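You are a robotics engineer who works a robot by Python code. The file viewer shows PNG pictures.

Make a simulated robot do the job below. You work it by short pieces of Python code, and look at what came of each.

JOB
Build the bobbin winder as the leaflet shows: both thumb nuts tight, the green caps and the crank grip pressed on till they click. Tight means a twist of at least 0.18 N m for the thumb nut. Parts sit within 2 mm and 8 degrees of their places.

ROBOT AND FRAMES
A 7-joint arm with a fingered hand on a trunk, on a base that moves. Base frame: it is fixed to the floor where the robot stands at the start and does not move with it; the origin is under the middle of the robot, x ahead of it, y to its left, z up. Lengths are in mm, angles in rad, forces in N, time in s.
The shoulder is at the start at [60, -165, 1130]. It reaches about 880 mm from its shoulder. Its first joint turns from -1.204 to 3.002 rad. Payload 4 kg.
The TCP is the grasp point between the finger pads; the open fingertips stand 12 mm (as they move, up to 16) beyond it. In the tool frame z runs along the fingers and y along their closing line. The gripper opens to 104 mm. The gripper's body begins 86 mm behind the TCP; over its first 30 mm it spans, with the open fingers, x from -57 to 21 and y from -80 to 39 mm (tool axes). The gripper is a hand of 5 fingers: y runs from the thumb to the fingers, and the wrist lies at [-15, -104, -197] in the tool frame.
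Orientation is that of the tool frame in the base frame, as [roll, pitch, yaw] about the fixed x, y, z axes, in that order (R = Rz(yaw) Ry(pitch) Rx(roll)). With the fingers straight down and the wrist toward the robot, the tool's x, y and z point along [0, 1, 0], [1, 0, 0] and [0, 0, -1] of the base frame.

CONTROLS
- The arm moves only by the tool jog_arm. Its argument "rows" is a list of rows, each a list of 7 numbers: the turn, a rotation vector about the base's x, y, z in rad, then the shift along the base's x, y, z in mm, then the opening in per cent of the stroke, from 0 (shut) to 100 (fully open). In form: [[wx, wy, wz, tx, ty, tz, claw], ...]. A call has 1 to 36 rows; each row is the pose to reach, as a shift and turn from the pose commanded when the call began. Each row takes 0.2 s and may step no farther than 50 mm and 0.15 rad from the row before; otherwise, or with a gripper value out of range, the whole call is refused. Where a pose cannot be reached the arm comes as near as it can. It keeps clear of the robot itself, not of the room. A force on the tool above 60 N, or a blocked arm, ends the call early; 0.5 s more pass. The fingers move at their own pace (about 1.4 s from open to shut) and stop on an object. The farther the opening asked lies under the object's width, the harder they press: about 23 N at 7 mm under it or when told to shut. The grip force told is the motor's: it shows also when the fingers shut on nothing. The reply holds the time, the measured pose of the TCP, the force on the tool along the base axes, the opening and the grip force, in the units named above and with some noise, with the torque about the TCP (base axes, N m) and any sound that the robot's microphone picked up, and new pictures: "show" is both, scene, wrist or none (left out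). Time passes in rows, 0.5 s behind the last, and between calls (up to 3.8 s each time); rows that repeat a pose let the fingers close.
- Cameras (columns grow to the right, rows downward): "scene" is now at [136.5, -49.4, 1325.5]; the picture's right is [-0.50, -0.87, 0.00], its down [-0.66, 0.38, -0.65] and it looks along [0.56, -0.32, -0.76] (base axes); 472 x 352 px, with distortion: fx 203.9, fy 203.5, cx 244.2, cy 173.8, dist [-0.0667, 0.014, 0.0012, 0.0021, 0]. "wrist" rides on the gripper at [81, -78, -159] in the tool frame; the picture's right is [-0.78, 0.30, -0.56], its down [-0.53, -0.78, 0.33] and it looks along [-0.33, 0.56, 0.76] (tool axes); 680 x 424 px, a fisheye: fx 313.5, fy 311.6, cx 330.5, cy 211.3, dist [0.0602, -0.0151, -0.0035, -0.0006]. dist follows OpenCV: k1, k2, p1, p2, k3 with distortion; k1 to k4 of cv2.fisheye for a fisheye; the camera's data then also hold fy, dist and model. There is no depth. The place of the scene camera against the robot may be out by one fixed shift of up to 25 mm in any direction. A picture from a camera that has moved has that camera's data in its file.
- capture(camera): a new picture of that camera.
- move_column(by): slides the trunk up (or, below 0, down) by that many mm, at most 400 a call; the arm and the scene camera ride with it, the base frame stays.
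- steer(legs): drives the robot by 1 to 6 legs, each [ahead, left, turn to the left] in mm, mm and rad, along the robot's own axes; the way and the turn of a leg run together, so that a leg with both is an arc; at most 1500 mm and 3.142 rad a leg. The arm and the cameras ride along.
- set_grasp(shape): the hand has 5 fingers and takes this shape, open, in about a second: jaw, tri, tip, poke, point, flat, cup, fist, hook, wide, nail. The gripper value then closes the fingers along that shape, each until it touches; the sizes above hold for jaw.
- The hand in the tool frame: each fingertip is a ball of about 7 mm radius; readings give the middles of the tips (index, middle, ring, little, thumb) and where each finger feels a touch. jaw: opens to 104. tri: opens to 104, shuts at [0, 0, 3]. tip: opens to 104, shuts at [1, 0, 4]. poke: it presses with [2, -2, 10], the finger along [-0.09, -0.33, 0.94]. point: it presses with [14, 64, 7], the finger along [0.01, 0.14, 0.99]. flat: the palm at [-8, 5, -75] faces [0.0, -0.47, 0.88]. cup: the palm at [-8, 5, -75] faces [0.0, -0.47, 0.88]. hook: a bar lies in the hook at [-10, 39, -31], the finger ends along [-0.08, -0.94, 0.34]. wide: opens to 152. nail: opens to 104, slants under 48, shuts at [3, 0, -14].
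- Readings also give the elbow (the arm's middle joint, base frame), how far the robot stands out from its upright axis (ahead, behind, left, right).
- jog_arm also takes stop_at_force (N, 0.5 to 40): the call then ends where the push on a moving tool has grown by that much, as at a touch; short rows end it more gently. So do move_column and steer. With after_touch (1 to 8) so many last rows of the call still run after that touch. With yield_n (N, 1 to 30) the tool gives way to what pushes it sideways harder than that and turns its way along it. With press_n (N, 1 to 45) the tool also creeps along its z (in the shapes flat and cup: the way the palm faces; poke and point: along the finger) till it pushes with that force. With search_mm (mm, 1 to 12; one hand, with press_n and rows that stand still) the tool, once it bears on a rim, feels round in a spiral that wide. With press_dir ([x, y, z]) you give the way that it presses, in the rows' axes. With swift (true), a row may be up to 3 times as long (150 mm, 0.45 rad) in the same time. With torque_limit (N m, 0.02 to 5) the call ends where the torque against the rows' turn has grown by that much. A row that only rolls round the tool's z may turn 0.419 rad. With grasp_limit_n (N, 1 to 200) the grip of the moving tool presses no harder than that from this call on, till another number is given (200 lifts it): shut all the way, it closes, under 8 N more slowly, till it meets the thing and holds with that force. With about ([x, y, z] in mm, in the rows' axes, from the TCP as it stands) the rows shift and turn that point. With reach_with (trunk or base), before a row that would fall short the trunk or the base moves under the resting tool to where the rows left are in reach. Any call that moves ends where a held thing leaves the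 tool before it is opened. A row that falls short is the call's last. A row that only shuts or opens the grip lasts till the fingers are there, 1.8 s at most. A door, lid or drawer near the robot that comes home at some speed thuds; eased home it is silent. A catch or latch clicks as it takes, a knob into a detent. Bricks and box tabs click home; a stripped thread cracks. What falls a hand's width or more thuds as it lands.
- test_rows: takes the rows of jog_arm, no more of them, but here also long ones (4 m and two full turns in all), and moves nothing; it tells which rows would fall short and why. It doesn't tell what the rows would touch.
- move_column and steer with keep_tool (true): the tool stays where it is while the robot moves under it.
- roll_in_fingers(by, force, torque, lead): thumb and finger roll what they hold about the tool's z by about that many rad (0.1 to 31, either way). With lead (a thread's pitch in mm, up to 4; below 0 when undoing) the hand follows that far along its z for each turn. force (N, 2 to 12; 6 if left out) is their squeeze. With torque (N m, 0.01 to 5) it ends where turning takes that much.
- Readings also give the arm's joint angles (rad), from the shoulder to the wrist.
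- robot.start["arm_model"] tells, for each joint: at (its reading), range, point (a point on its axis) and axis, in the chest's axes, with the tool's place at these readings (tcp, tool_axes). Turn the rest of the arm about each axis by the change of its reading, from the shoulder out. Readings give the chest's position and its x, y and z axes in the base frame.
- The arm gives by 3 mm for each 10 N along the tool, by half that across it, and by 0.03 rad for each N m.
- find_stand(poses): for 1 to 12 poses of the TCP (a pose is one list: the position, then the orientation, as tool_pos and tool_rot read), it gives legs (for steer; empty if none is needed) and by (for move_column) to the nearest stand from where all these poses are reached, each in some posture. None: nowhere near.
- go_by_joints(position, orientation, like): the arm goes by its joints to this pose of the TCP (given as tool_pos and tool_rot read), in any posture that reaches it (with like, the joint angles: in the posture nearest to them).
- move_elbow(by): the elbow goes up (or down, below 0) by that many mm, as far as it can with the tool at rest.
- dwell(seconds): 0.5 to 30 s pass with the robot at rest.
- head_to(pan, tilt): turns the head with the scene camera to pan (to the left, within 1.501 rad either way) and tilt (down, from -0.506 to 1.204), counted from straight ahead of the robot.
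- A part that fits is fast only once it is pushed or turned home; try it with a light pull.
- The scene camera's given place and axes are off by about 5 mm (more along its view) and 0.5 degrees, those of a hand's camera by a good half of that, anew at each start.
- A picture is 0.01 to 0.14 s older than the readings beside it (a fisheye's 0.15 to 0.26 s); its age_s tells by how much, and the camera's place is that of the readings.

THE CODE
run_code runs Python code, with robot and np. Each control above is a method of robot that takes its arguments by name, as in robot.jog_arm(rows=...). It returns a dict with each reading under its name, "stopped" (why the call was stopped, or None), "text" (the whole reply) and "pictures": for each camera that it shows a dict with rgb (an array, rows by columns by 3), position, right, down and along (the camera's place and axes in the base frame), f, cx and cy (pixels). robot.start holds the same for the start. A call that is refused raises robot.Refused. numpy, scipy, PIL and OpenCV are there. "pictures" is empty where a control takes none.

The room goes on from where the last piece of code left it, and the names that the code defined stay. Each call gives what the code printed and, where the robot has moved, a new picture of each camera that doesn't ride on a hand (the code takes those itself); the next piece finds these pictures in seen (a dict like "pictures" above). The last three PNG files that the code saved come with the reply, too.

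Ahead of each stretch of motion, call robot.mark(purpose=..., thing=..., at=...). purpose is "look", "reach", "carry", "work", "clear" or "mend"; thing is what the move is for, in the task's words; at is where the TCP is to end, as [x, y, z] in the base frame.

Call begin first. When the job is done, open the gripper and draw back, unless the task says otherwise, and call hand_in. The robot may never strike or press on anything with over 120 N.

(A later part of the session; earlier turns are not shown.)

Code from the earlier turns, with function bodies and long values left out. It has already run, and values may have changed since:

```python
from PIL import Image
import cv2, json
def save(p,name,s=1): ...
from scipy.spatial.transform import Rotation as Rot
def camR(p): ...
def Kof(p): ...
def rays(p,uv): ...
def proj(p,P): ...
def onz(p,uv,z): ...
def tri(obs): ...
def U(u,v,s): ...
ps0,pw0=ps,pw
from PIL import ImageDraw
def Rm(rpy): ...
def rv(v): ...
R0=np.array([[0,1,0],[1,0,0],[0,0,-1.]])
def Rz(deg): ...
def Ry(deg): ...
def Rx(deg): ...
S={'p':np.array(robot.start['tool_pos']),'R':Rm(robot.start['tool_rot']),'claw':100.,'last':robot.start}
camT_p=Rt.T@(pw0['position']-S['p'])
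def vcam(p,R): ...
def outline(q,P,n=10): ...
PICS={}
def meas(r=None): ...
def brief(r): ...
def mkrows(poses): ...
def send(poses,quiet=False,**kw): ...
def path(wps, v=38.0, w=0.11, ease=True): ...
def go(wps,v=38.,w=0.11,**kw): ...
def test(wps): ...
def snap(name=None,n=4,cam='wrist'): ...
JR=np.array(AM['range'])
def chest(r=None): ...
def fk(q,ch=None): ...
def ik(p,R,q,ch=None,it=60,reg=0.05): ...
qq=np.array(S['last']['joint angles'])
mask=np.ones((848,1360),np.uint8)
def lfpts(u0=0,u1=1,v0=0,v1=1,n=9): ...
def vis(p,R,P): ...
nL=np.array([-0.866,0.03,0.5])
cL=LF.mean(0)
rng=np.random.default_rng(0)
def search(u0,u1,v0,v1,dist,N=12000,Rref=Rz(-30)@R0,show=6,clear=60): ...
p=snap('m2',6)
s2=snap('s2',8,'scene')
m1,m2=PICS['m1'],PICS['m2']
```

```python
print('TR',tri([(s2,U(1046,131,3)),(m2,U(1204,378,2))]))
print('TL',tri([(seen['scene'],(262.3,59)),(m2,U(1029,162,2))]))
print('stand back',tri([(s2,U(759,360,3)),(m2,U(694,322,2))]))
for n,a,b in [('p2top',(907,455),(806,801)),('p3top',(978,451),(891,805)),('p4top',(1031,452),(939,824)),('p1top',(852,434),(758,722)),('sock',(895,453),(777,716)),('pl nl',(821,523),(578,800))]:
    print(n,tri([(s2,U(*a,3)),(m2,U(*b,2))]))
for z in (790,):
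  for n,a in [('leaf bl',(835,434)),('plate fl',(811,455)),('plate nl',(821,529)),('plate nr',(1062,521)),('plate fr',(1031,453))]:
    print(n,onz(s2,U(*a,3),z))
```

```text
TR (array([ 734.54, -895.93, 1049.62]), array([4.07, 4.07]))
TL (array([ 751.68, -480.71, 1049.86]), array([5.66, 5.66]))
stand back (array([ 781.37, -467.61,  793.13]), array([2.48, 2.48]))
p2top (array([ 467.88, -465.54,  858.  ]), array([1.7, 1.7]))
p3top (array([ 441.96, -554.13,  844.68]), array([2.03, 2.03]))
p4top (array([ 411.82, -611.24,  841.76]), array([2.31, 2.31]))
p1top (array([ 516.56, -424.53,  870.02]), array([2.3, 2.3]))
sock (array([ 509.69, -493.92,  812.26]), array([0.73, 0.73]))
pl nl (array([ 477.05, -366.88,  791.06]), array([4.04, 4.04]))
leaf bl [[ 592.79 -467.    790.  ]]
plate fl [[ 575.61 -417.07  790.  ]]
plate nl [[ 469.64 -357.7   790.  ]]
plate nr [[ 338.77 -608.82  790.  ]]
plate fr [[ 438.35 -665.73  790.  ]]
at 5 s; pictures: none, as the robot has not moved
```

```python
LF=np.array([[597,-475,790],[581,-890,790],[735,-896,1050],[751,-481,1050.]]); cL=LF.mean(0)
nL=np.cross(LF[1]-LF[0],LF[3]-LF[0]); nL/=np.linalg.norm(nL); print(nL)
qq=np.array(S['last']['joint angles'])
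from scipy.optimize import minimize
dist_out=cv2.distanceTransform(1-np.pad(mask,600),cv2.DIST_L2,5)
def vcost(x,Pl,Rref,zmin,clear):
    p=x[:3]*100; R=rv(x[3:])@R0; q=vcam(p,R); uv=proj(q,Pl)*2
    ij=np.clip(uv+600,0,[2558,2046])
    from scipy.ndimage import map_coordinates
    o=map_coordinates(dist_out,[ij[:,1],ij[:,0]],order=1)
    d=Pl-q['position']; dn=np.linalg.norm(d,axis=1); c=np.abs(d@nL)/dn
    res=np.mean(dn/np.sqrt(c))
    H=np.array([[0,65,10],[0,-65,10],[-45,65,0],[-58,39,-86],[24,39,-86.]])@R.T+p
    pen=np.maximum(0,zmin-H[:,2]).sum()+np.maximum(0,clear-(H-cL)@nL).sum()+np.maximum(0,-790-H[:,1]).sum()
    return res+3*o.mean()+3*pen+25*np.linalg.norm(Rot.from_matrix(R@Rref.T).as_rotvec())
def opt(u0,u1,v0,v1,x0,Rref=Rz(-45)@R0,zmin=905,clear=50):
    Pl=lfpts(u0,u1,v0,v1,7)
    r_=minimize(vcost,x0,args=(Pl,Rref,zmin,clear),method='Nelder-Mead',options=dict(maxfev=2500,xatol=1e-3,fatol=1e-2))
    p=r_.x[:3]*100;R=rv(r_.x[3:])@R0; q,e,er,pts=ik(p,R,qq)
    C=vcam(p,R)['position']
    print(round(r_.fun),p,np.degrees(r_.x[3:]),'vis',vis(p,R,Pl),'cam',C,round((C-cL)@nL),q,round(e,1),round(er,2))
    return p,R
A=opt(0.02,0.5,0.03,0.86,np.r_[5.3,-6.3,9.4,np.radians([20,-30,-50])])
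B=opt(0.5,0.98,0.03,0.86,np.r_[5.2,-7.5,9.4,np.radians([27,-34,-60])])
A2=opt(0.02,0.35,0.03,0.86,np.r_[5.3,-6.3,9.4,np.radians([20,-30,-50])])
B2=opt(0.33,0.67,0.03,0.86,np.r_[5.2,-7.0,9.4,np.radians([27,-34,-60])])
C2=opt(0.65,0.98,0.03,0.86,np.r_[5.2,-7.5,9.4,np.radians([27,-34,-60])])
```

```text
[-0.86  0.03  0.51]
278 [ 586.35 -660.7   942.48] [ -4.03 -27.12 -42.19] vis 0.9183673469387755 cam [ 528.02 -514.5  1058.47] 195 [ 1.34  1.45 -1.48  1.32 -2.51  0.61 -1.91] 0.0 0.0
367 [ 559.34 -726.25  938.13] [ 31.99 -23.2  -86.31] vis 0.9591836734693877 cam [ 531.56 -664.87 1121.68] 219 [ 1.4   1.38 -1.44  0.98 -1.99  0.82 -1.6 ] 0.0 0.0
282 [ 587.34 -624.98  931.47] [ 15.4  -28.86 -58.08] vis 0.9183673469387755 cam [ 531.67 -513.19 1081.92] 204 [ 1.29  1.46 -1.45  1.41 -2.47  0.69 -1.49] 0.0 0.0
288 [ 580.36 -714.37  920.76] [ 16.88 -20.22 -70.63] vis 0.9795918367346939 cam [ 561.93 -619.15 1090.54] 179 [ 1.41  1.31 -1.49  0.94 -2.06  0.75 -1.88] 0.0 0.0
403 [ 541.86 -713.18  923.64] [ 31.21 -29.25 -56.43] vis 0.8367346938775511 cam [ 457.81 -639.24 1083.95] 264 [ 1.22  1.53 -1.47  1.06 -1.37  0.31 -2.41] 0.0 0.0
at 5 s; pictures: none, as the robot has not moved
```

```python
def rectify(p,u0,u1,v0,v1,res=4,sharp=0.0):
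    W=np.linalg.norm(LF[1]-LF[0]);H=np.linalg.norm(LF[3]-LF[0])
    nu=int((u1-u0)*W*res);nv=int((v1-v0)*H*res)
    uu,vv=np.meshgrid(np.linspace(u0,u1,nu),np.linspace(v1,v0,nv))
    P=LF[0]+uu[...,None]*(LF[1]-LF[0])+vv[...,None]*(LF[3]-LF[0])
    uv=proj(p,P.reshape(-1,3)).reshape(nv,nu,2).astype(np.float32)
    src=p['avg']
    if sharp: src=src+sharp*(src-cv2.GaussianBlur(src,(0,0),1.0))
    return np.clip(cv2.remap(src,uv[...,0],uv[...,1],cv2.INTER_LANCZOS4),0,255).astype(np.uint8)
pA=np.array([578,-655,942.]); RA=A[1]
robot.mark(purpose='look',thing='leaflet',at=list(pA))
test([([545,-480,950],Rz(-35)@Ry(-10)@R0,100),(pA,RA,100)])
r=go([([545,-480,950],Rz(-35)@Ry(-10)@R0,100),(pA,RA,100)])
p=snap('LA',12); save(p,'w.png',2)
Image.fromarray(rectify(p,-0.03,0.7,-0.03,1.0,4,1.0)).save('c.png')
```

```text
every row is in reach
fingertips at the last pose, as now bent (base frame): [[618.0, -686.0, 966.0], [608.0, -700.0, 964.0], [595.0, -711.0, 966.0], [577.0, -717.0, 980.0], [539.0, -617.0, 915.0]]
t=7.8 pos=[ 576.9 -652.1  943.4] cmd-err=[-1.1  2.9  1.4] rotErr=[-0.2   0.29 -0.11] F=[0.3, 0.2, -0.8] T=[0.02, -0.02, -0.03] gap=103.6 gf=0.1 stop=None | joints allow a turn about the tool's z of: [2.094, -0.349]
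at 8 s; pictures: scene, w.png, c.png
```

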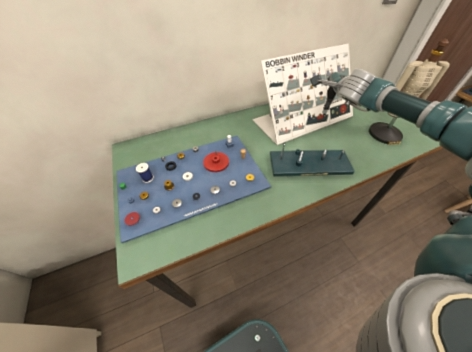

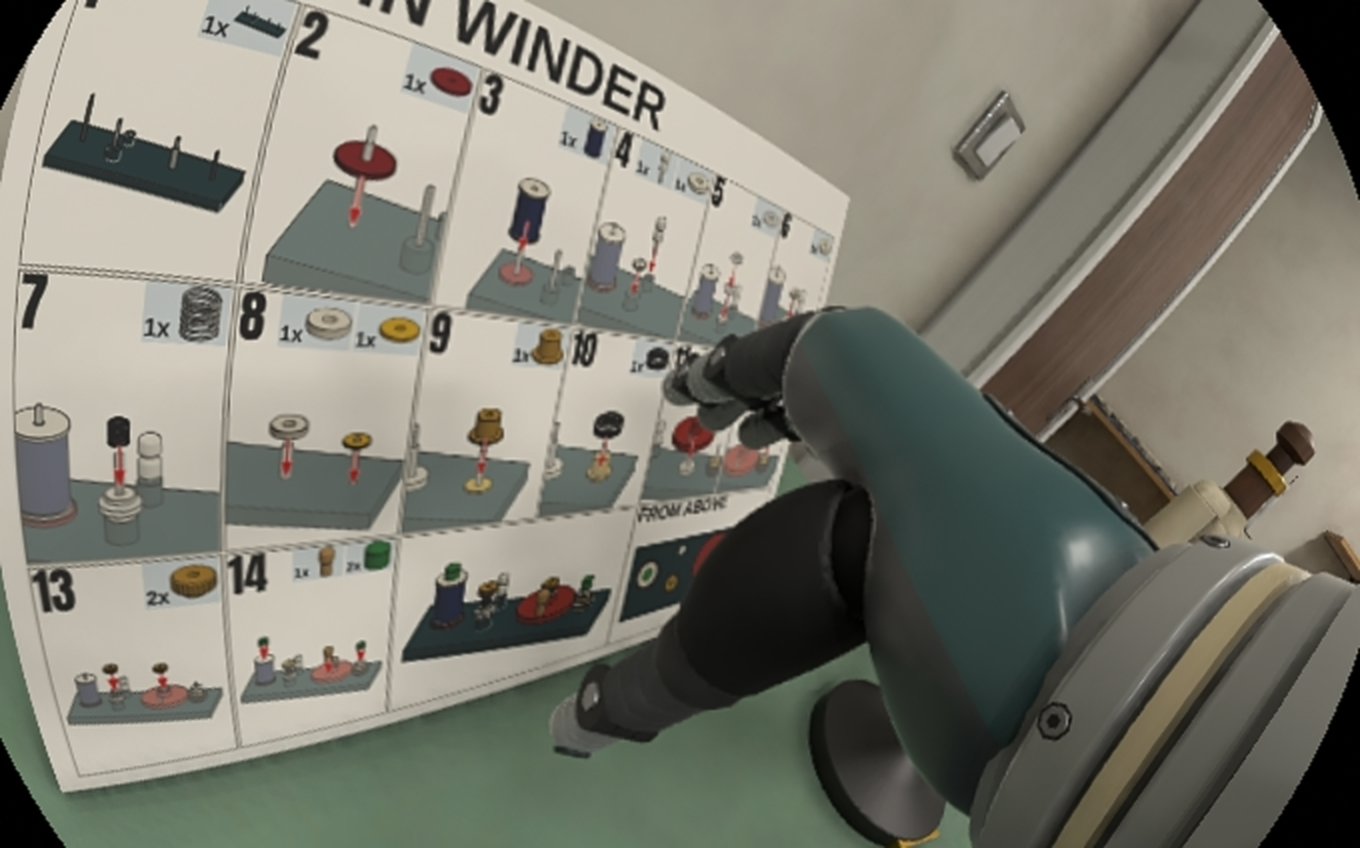

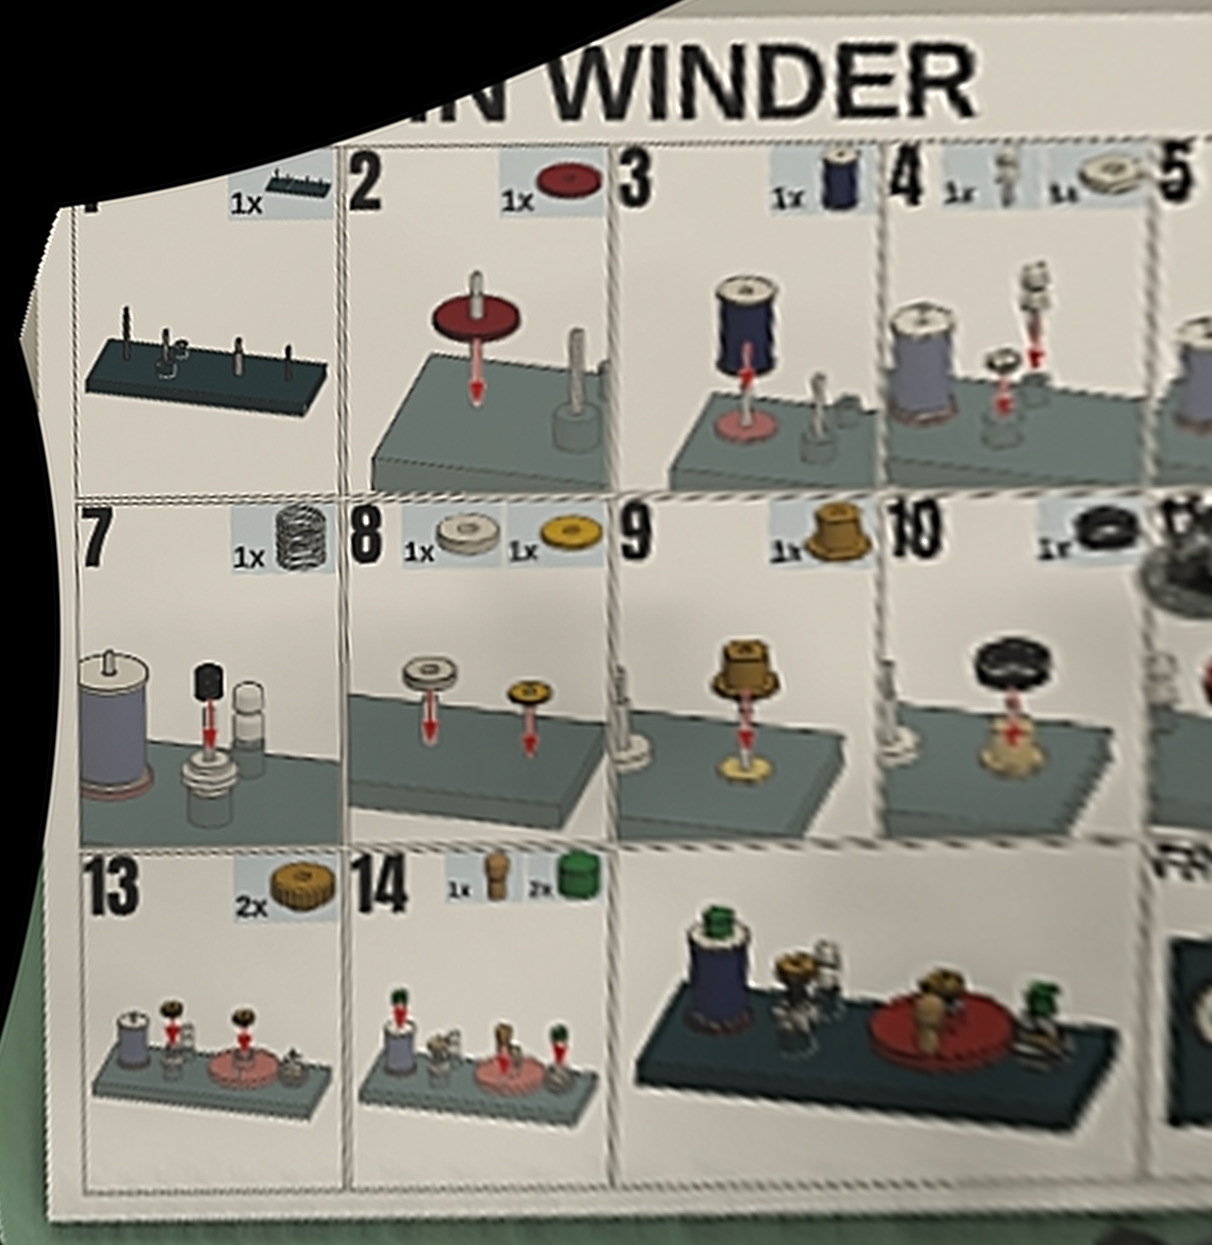

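```python
LA=PICS['LA']
print('dummy top',tri([(s2,U(1333,128,3)),(LA,U(1296,440,2))]),'base',onz(LA,U(878,755,2),800))
print('BL',onz(LA,U(64,792,2),790), tri([(s2,U(835,434,3)),(LA,U(64,792,2))]))
print('TR',tri([(m2,U(1204,378,2)),(LA,U(849,199,2)),(s2,U(1046,131,3))]))
qq=np.array(S['last']['joint angles']); print(qq)
from scipy.ndimage import map_coordinates
sh=fk(qq)[2][1]
def vcost(x,Pl,Rref,zmin,clear):
    p=x[:3]*100; R=rv(x[3:])@R0; q=vcam(p,R); uv=proj(q,Pl)*2
    ij=np.clip(uv+600,0,[2558,2046])
    o=map_coordinates(dist_out,[ij[:,1],ij[:,0]],order=1)
    d=Pl-q['position']; dn=np.linalg.norm(d,axis=1); c=np.abs(d@nL)/dn
    res=np.mean(dn/np.sqrt(c))
    H=np.array([[0,65,10],[0,-65,10],[-45,65,0],[-58,39,-86],[24,39,-86.]])@R.T+p
    w=p+R@np.array([-15,-104,-197.])
    pen=np.maximum(0,zmin-H[:,2]).sum()+np.maximum(0,clear-(H-cL)@nL).sum()+np.maximum(0,150-np.hypot(H[:,0]-425,H[:,1]+915)).sum()+max(0,np.linalg.norm(w-sh)-650)
    return res+6*o.mean()+3*pen+25*np.linalg.norm(Rot.from_matrix(R@Rref.T).as_rotvec())
for x0 in ([5.6,-7.8,9.4,0,-27,-42],[5.6,-7.8,9.6,17,-20,-70],[5.6,-7.8,10,0,-40,-30]):
    x0=np.array(x0,float);x0[3:]=np.radians(x0[3:])
    B=opt(0.5,0.98,0.05,0.86,x0,Rref=RA,zmin=880,clear=40)
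    B=opt(0.5,0.98,0.33,0.86,x0,Rref=RA,zmin=880,clear=40)
```

```text
dummy top (array([ 424.51, -923.24, 1137.76]), array([2.28, 2.28])) base [[ 434.33 -899.89  800.  ]]
BL [[ 594.42 -475.75  790.  ]] (array([ 598.18, -473.88,  781.7 ]), array([1.6, 1.6]))
TR (array([ 735.18, -900.14, 1048.31]), array([2.98, 2.68, 5.41]))
[ 1.34  1.49 -1.49  1.4  -2.55  0.65 -1.87]
345 [ 591.52 -766.79  937.59] [ -0.01 -27.08 -44.55] vis 0.8775510204081632 cam [ 533.33 -627.66 1062.05] 188 [ 1.4   1.27 -1.54  0.71 -1.75  0.37 -2.67] 0.0 0.0
299 [ 598.27 -779.42  953.89] [ -0.   -26.03 -42.35] vis 0.9387755102040817 cam [ 537.16 -642.35 1079.22] 193 [ 1.38  1.17 -1.34  0.5  -1.55  0.46 -3.  ] 2.8 0.07
338 [ 594.13 -756.57  902.77] [  8.9  -25.02 -78.83] vis 0.9183673469387755 cam [ 597.03 -641.11 1060.54] 132 [ 1.41  1.14 -1.58  0.68 -2.23  0.73 -1.69] 0.0 0.0
288 [ 599.11 -756.06  907.81] [ 15.71 -22.31 -86.29] vis 0.9387755102040817 cam [ 606.19 -663.4  1079.83] 134 [ 1.44  1.06 -1.55  0.5  -2.07  0.79 -1.77] 0.0 0.0
344 [ 605.57 -782.86  958.22] [ -0.02 -34.31 -37.03] vis 0.8163265306122449 cam [ 518.55 -643.6  1064.35] 202 [ 1.11  1.13 -0.71  0.47 -1.55  0.42 -3.  ] 18.2 0.47
309 [ 593.11 -776.89  949.44] [  0.12 -27.2  -36.3 ] vis 0.9183673469387755 cam [ 516.55 -643.38 1070.03] 206 [ 1.2   1.16 -0.93  0.47 -1.54  0.52 -3.  ] 15.0 0.39
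at 8 s; pictures: none, as the robot has not moved
```

```python
pB=np.array([594,-752,912.]); RB=rv(np.radians([15,-23,-83]))@R0
test([(pB,RB,100)])
robot.mark(purpose='look',thing='leaflet',at=list(pB))
r=go([(pB,RB,100)],v=30)
p=snap('LB',16); save(p,'w.png',2)
Image.fromarray(rectify(p,0.45,1.02,-0.03,0.92,5,1.0)).save('c.png')
```

```text
every row is in reach
fingertips at the last pose, as now bent (base frame): [[603.0, -807.0, 919.0], [588.0, -810.0, 911.0], [571.0, -812.0, 908.0], [549.0, -810.0, 918.0], [589.0, -692.0, 904.0]]
t=10.0 pos=[ 592.7 -750.6  911.3] cmd-err=[-1.3  1.4 -0.7] rotErr=[-0.09  0.01 -0.16] F=[-0.5, -0.8, 0.8] T=[-0.01, -0.03, -0.01] gap=103.6 gf=0.0 stop=None | joints allow a turn about the tool's z of: [0.349, -0.524]
at 10 s; pictures: scene, w.png, c.png
```

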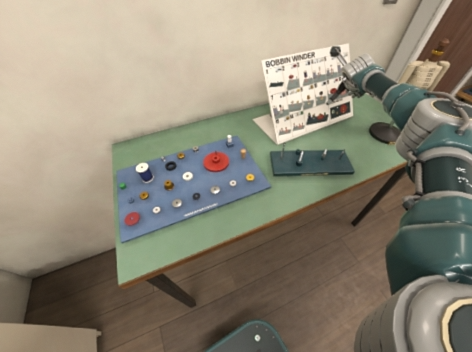

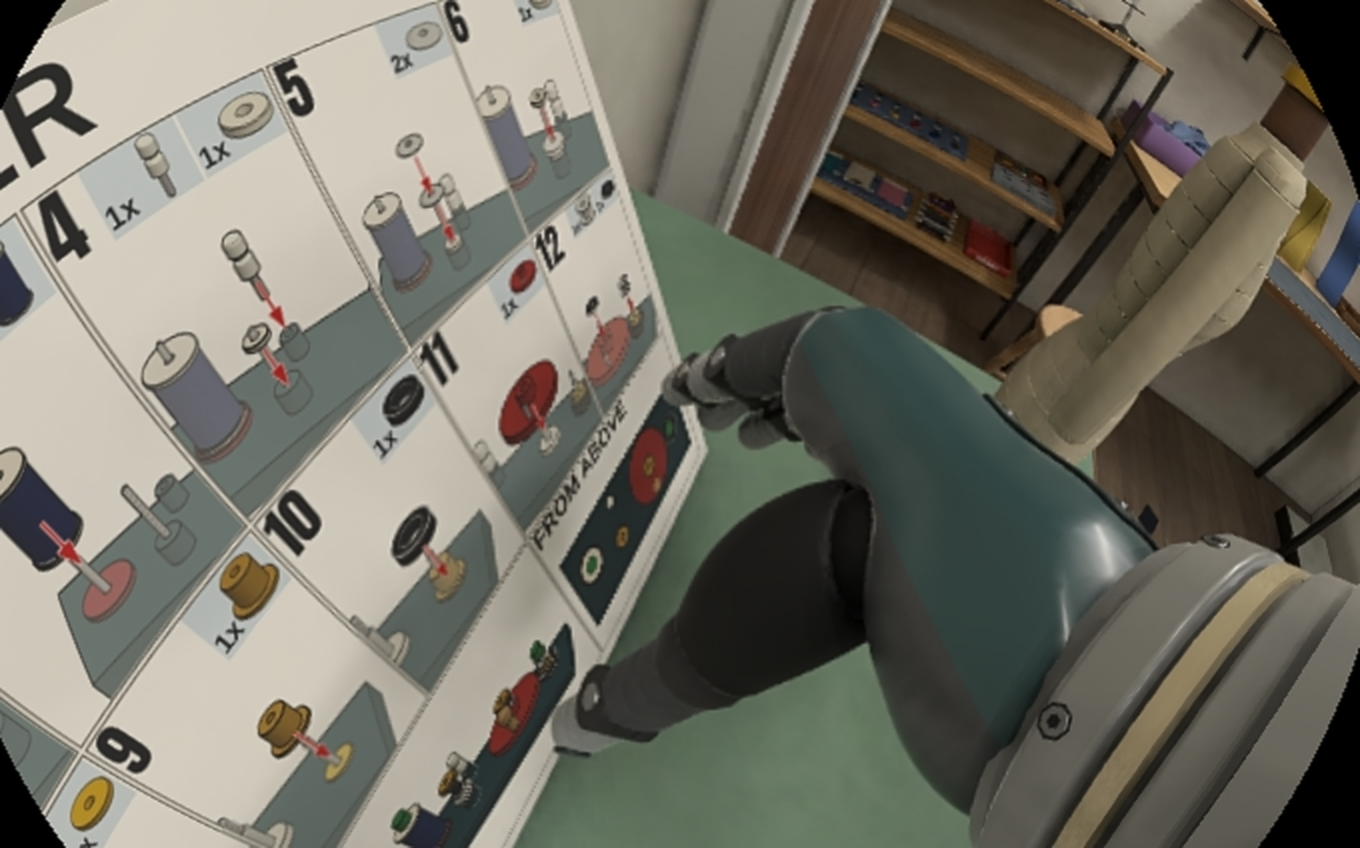

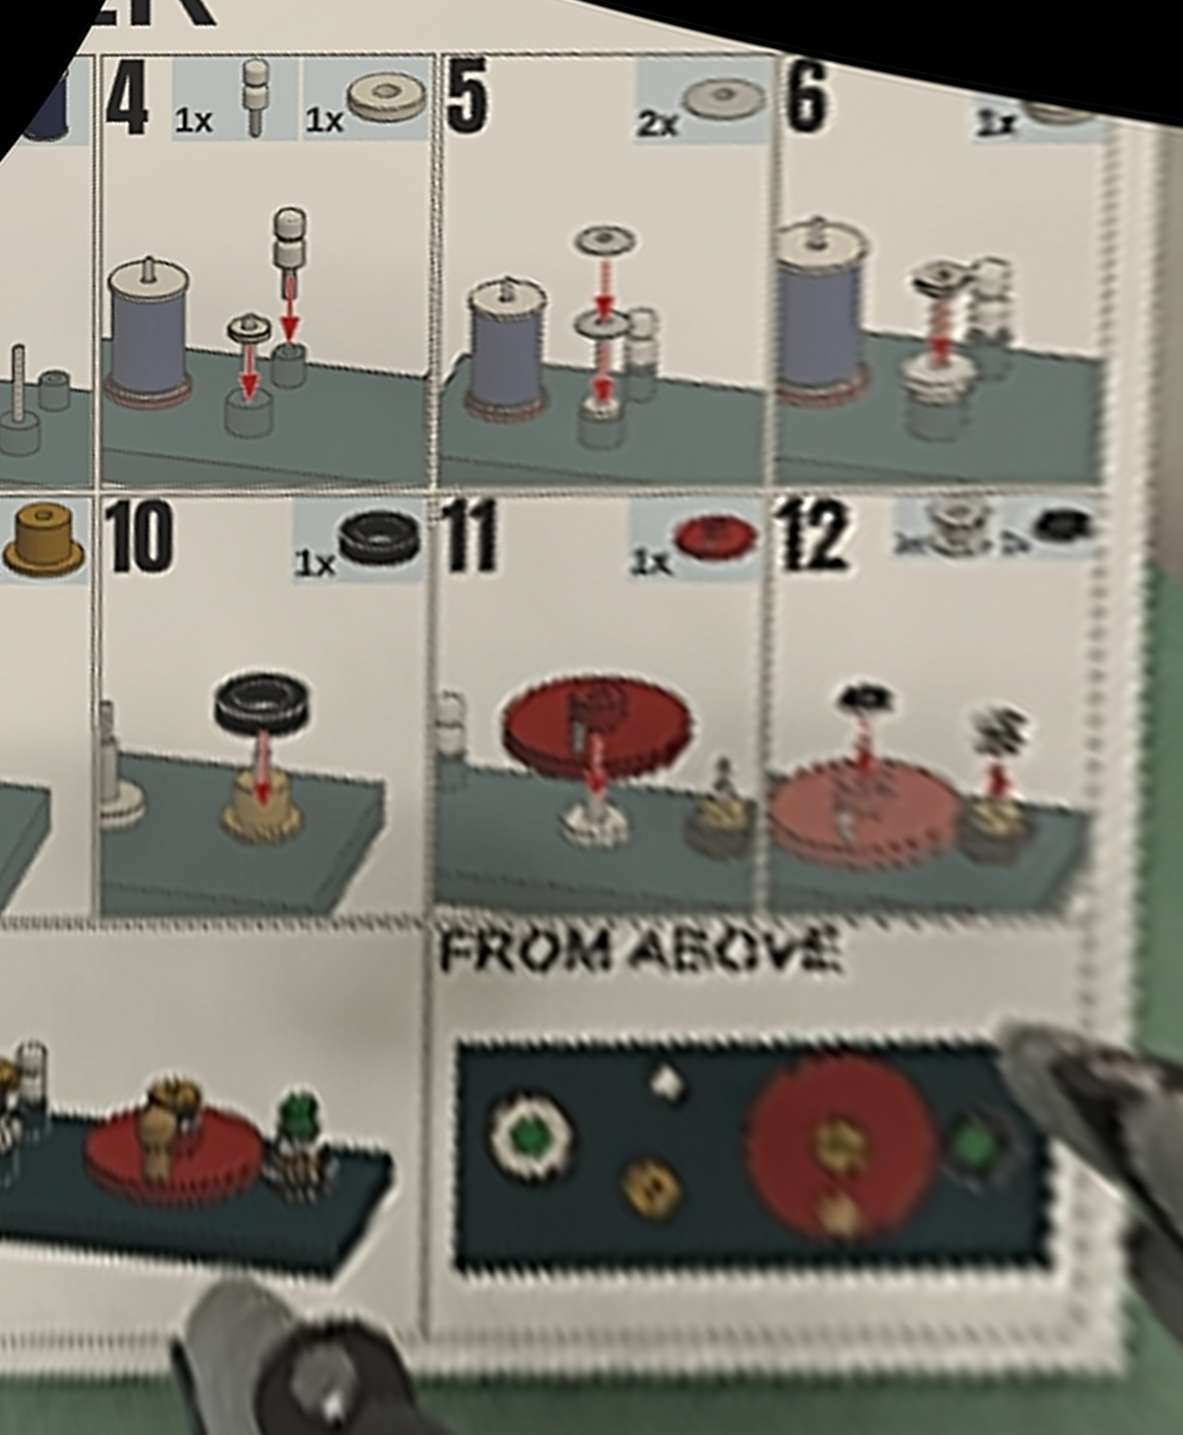

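```python
LB=PICS['LB']
a=rectify(LB,0.64,1.0,0.6,0.9,9,0.7); b=rectify(LB,0.64,1.0,0.33,0.62,9,0.7)
Image.fromarray(np.vstack([a,b])).save('c.png')
def crop(p,u,v,h=24,s=8,sharp=0.5,gain=1.0):
    src=p['avg'] if 'avg' in p else p['rgb'].astype(np.float32)
    if sharp: src=src+sharp*(src-cv2.GaussianBlur(src,(0,0),1.0))
    n=int(2*h*s); M=np.array([[1/s,0,u-h+0.5/s],[0,1/s,v-h+0.5/s]])
    return np.clip(cv2.warpAffine(src,M,(n,n),flags=cv2.INTER_CUBIC|cv2.WARP_INVERSE_MAP)*gain,0,255).astype(np.uint8)
def sheet(L,nc):
    while len(L)%nc: L.append(np.zeros_like(L[0]))
    return np.vstack([np.hstack(L[i:i+nc]) for i in range(0,len(L),nc)])
L=[crop(m1,*U(u,v,2),h=22,s=7,gain=1.2) for u,v in [(215,417),(280,473),(277,298),(551,380),(626,460),(702,498),(422,557),(241,630),(354,707),(568,820),(467,771),(541,606)]]
L+=[crop(m2,*U(u,v,2),h=22,s=7,gain=1.2) for u,v in [(46,242),(137,290),(252,300),(478,405),(496,563),(157,730),(293,754),(425,768)]]
Image.fromarray(sheet(L,5)).save('d.png')
```

```text
at 10 s; pictures: c.png, d.png
```

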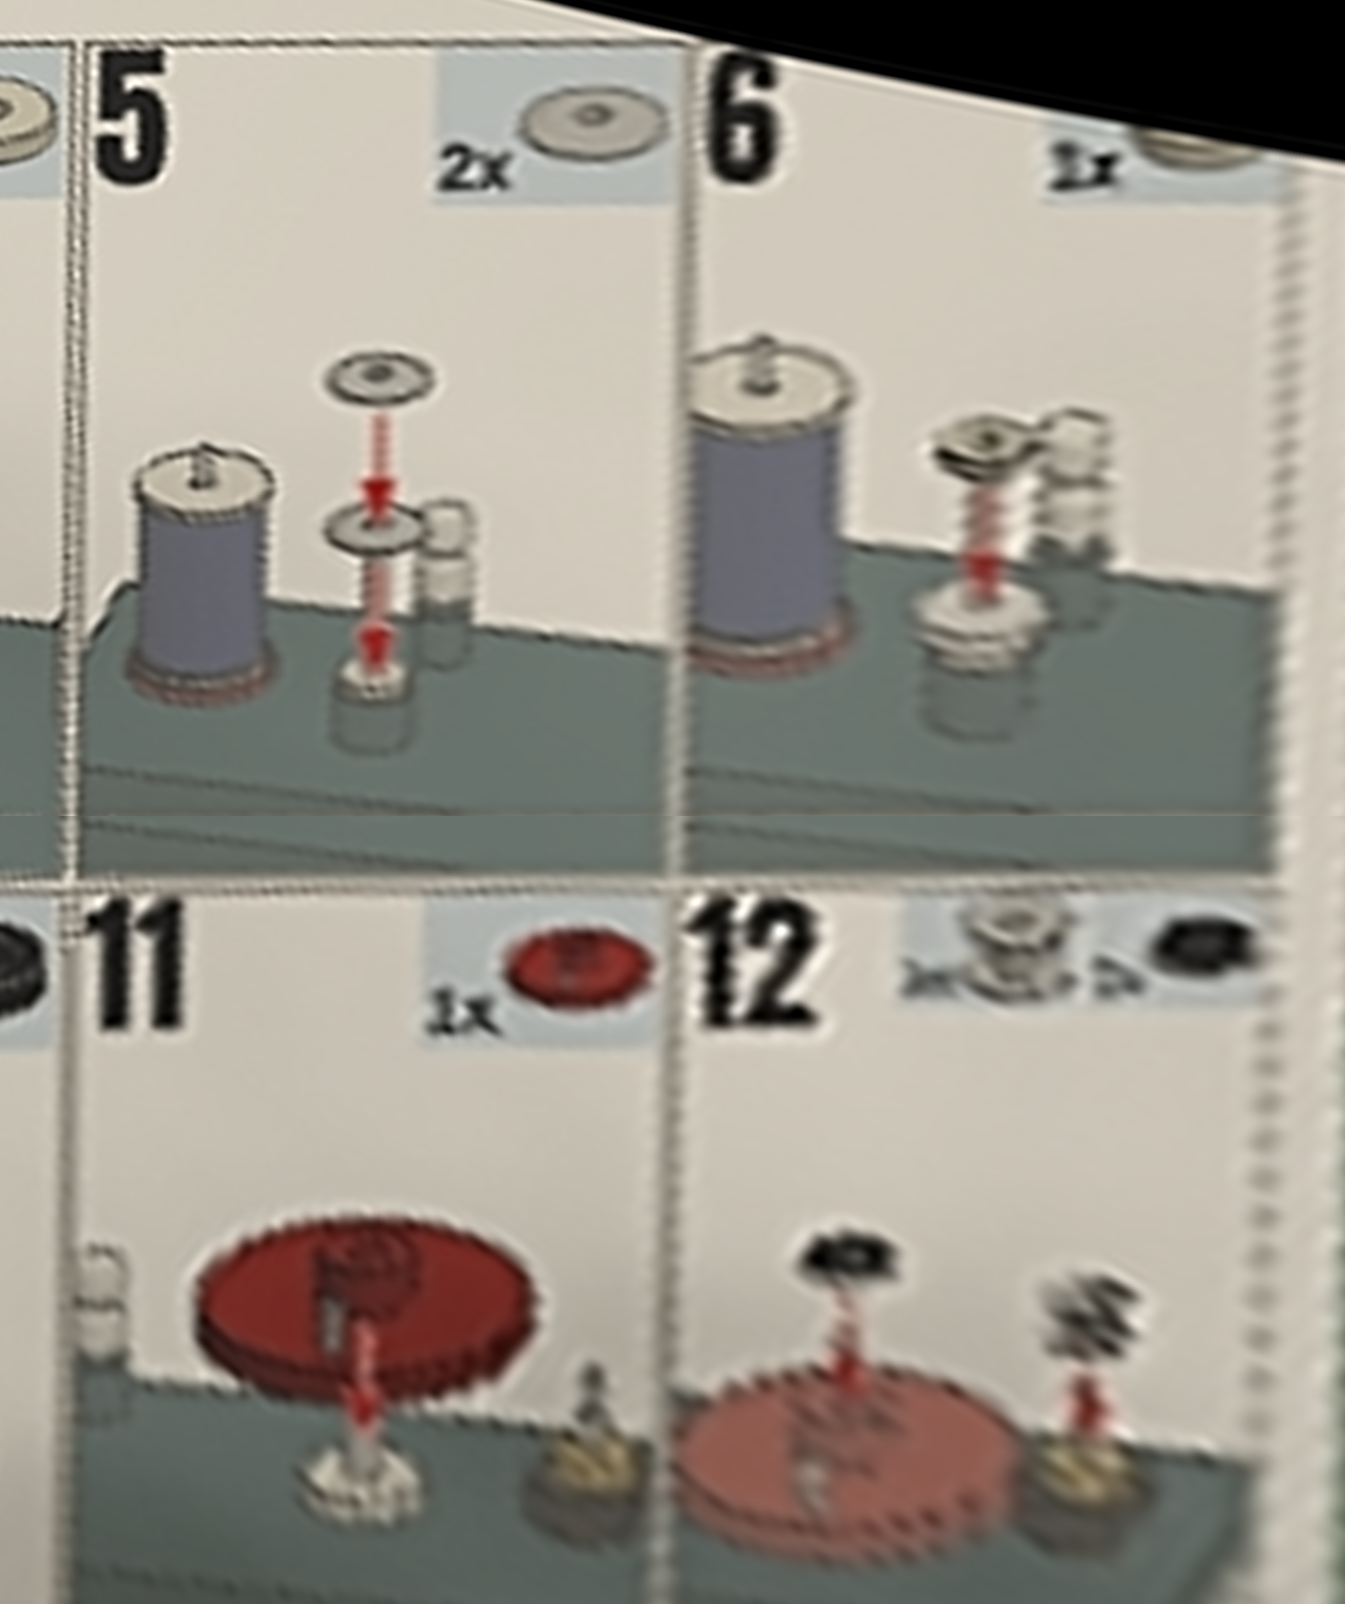

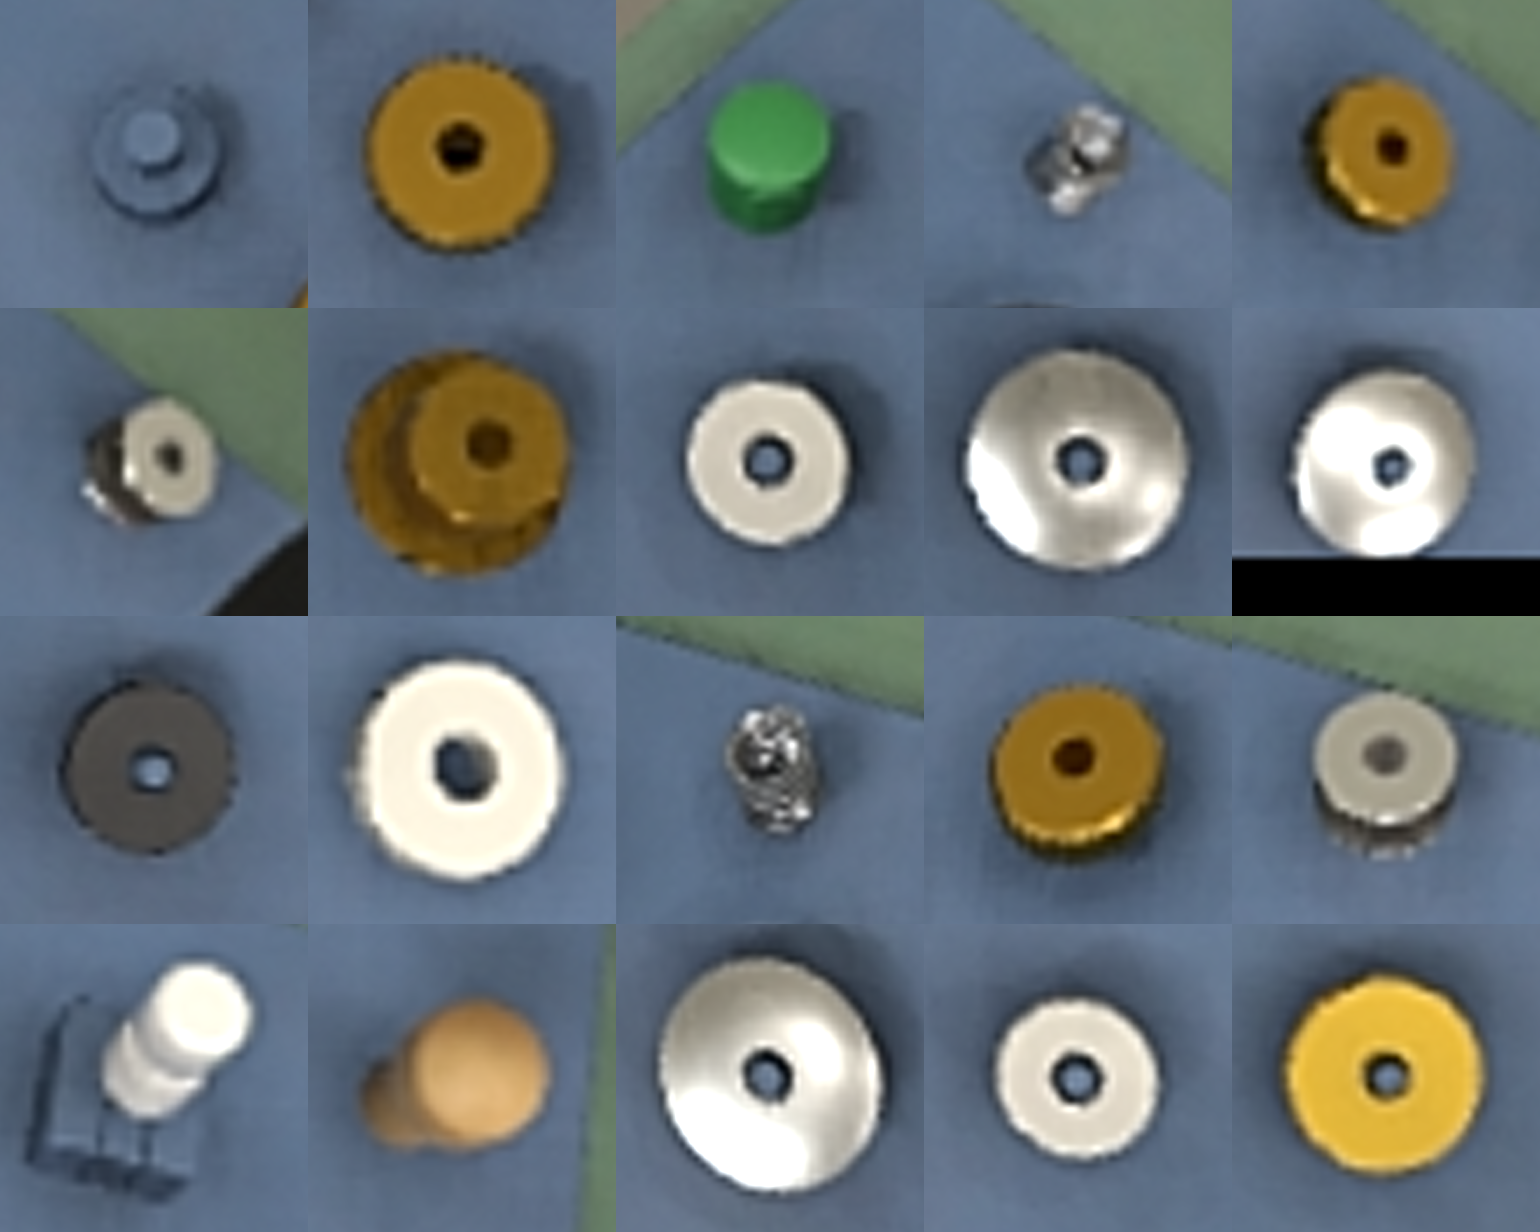

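```python
im=Image.fromarray(pw0['rgb']).resize((1360,848)); d=ImageDraw.Draw(im)
PL=np.array([[575,-417,800],[470,-358,800],[339,-609,800],[438,-666,800.]])
posts=np.array([[517,-425,870],[468,-466,858],[442,-554,845],[412,-611,842.]])
for c,(p_,yaw) in {'red':([470,-630,935],-45),'blue':([480,-620,935],-30),'yellow':([450,-650,940],-60)}.items():
    q=vcam(np.array(p_,float),Rz(yaw)@R0); d.line([tuple(x) for x in outline(q,PL)*2],fill=c,width=2)
    for P in posts: d.line([tuple(x) for x in proj(q,[P,[P[0],P[1],800]])*2],fill=c,width=3)
    print(c,ik(np.array(p_,float),Rz(yaw)@R0,qq)[:3])
im.save('c.png')
```

```text
red (array([ 1.36,  1.6 , -1.35,  1.48, -2.  ,  1.09, -2.37]), np.float64(0.0003919914029404397), np.float64(1.7692122335585976e-06))
blue (array([ 1.36,  1.6 , -1.35,  1.44, -1.83,  0.98, -2.7 ]), np.float64(0.0009509990838351442), np.float64(4.5745209108122e-06))
yellow (array([ 1.36,  1.6 , -1.34,  1.48, -2.11,  1.22, -2.12]), np.float64(0.00022050777093134165), np.float64(1.2919678808060112e-06))
at 10 s; pictures: c.png
```

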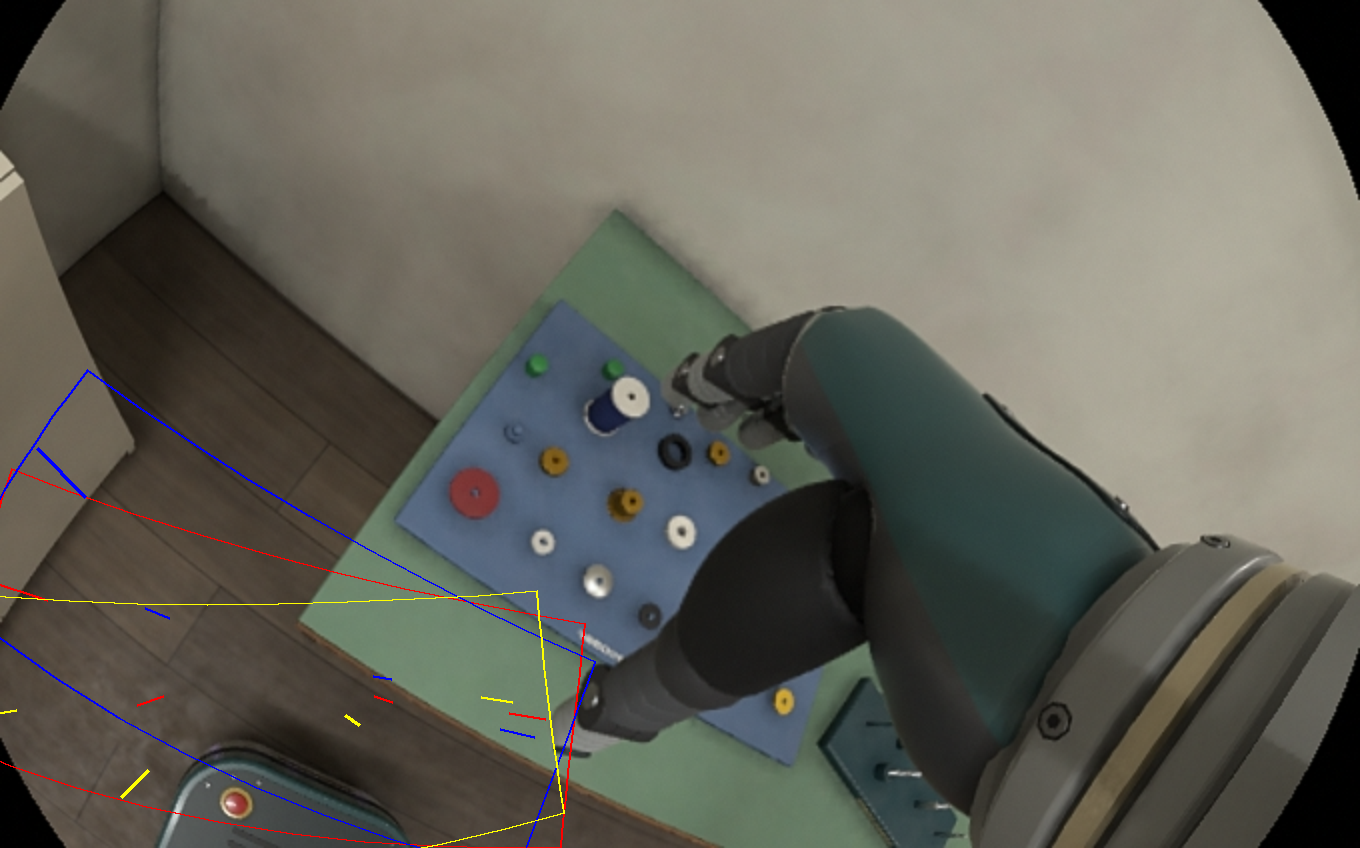

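```python
pC=np.array([430,-590,915.]); RC=Rz(-35)@R0
robot.mark(purpose='look',thing='base plate and its posts',at=list(pC))
test([([530,-680,925],None or rv(np.radians([7,-12,-60]))@R0,100),(pC,RC,100)])
r=go([([530,-680,925],rv(np.radians([7,-12,-60]))@R0,90),(pC,RC,70)])
r=robot.set_grasp(shape='tip'); S['last']=r; S['claw']=100.; brief(r); print(r['fingertips'])
p=snap('p1',10); save(p,'w.png',2)
```

```text
every row is in reach
fingertips at the last pose, as now bent (base frame): [[479.0, -617.0, 913.0], [470.0, -631.0, 912.0], [460.0, -645.0, 916.0], [450.0, -656.0, 935.0], [380.0, -555.0, 913.0]]
t=12.5 pos=[ 427.2 -589.1  913.4] cmd-err=[-2.8  0.9 -1.6] rotErr=[-0.03  0.06  0.18] F=[-0.1, -0.5, -0.3] T=[0.04, 0.02, -0.01] gap=72.9 gf=0.1 stop=None | joints allow a turn about the tool's z of: [2.967, -0.349]
t=13.4 pos=[ 427.3 -589.2  913.3] cmd-err=[-2.7  0.8 -1.7] rotErr=[0.05 0.07 0.06] F=[0.3, -0.4, -0.8] T=[0.0, -0.01, -0.03] gap=94.0 gf=0.0 stop=None
[[-0.6, 54.3, 4.3], [-9.3, -4.3, -42.1], [-25.1, -6.4, -53.1], [-36.7, -8.7, -58.2], [0.0, -59.1, 2.4]]
at 19 s; pictures: scene, w.png
```

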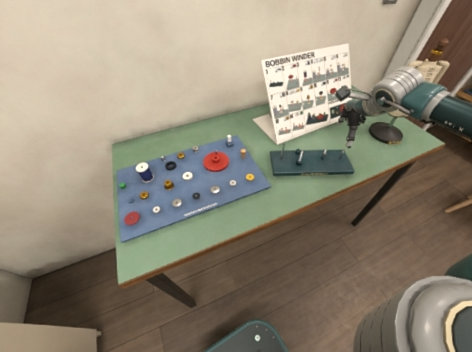

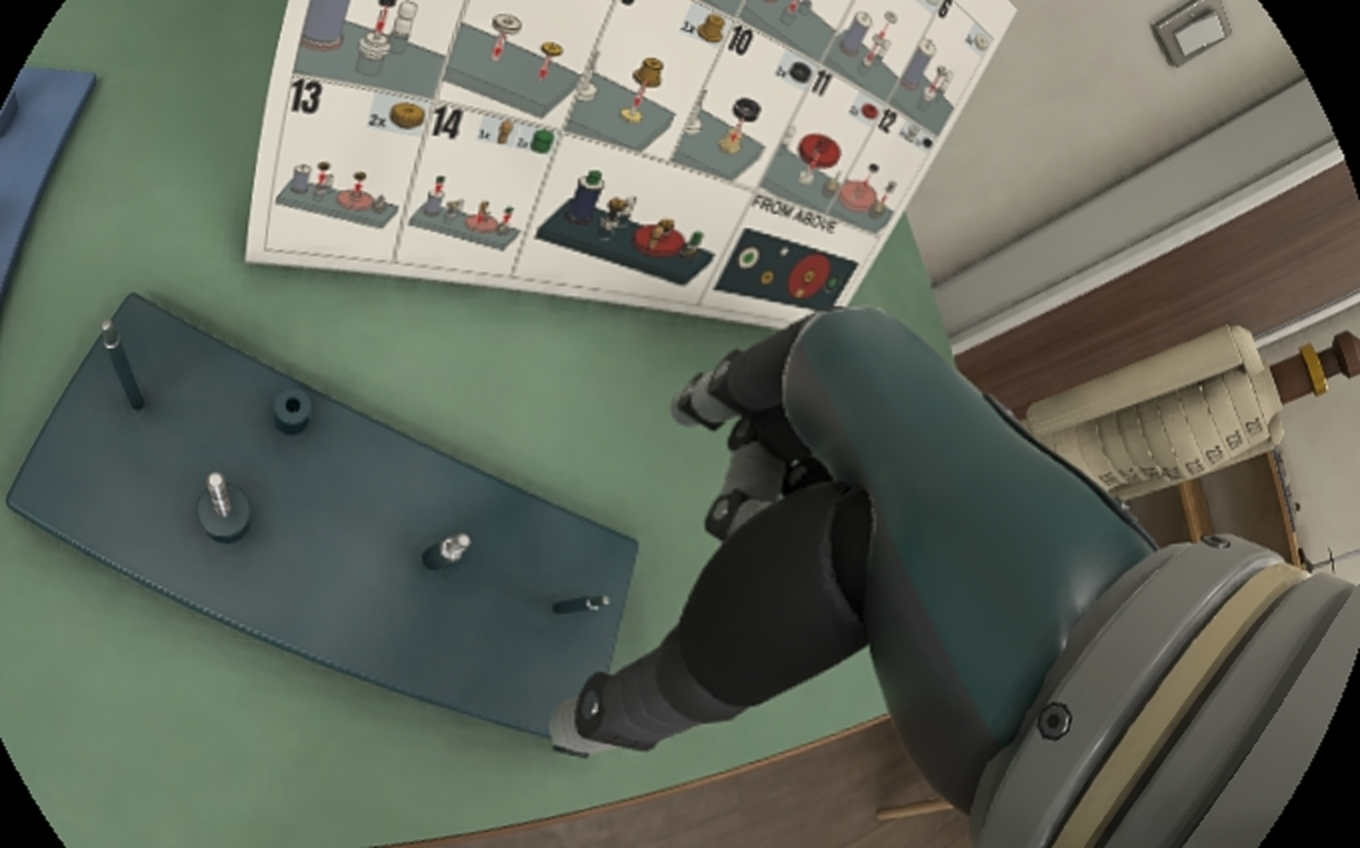

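```python
p1=PICS['p1']
L=[crop(p1,*U(u,v,2),h=30,s=8,gain=1.5) for u,v in [(122,365),(292,411),(222,508),(446,552),(582,604),(700,400)]]
Image.fromarray(sheet(L,3)).save('d.png')
L=[crop(m2,*U(u,v,2),h=30,s=8,gain=1.5) for u,v in [(730,720),(765,795),(862,800),(912,822),(297,488),(478,405)]]
Image.fromarray(sheet(L,3)).save('c.png')
for n,a,b in [('p2top',(216,480),(806,801)),('p3top',(463,541),(891,805)),('p4top',(605,601),(938,824)),('p1top',(108,326),(758,722)),('sock',(293,404),(779,717)),('pl nl',(7,498),(578,800)),('p2boss',(222,510),(747,793))]:
    print(n,tri([(p1,U(*a,2)),(m2,U(*b,2))]))
```

```text
p2top (array([ 466.84, -464.26,  860.3 ]), array([2., 2.]))
p3top (array([ 442.76, -549.09,  850.01]), array([1.59, 1.59]))
p4top (array([ 412.78, -605.61,  846.23]), array([1.89, 1.89]))
p1top (array([ 515.16, -426.26,  870.09]), array([1.72, 1.72]))
sock (array([ 508.68, -492.67,  815.58]), array([0.84, 0.84]))
pl nl (array([ 476.78, -367.6 ,  797.63]), array([1.16, 1.16]))
p2boss (array([ 466.69, -463.37,  815.32]), array([1.85, 1.85]))
at 19 s; pictures: d.png, c.png
```

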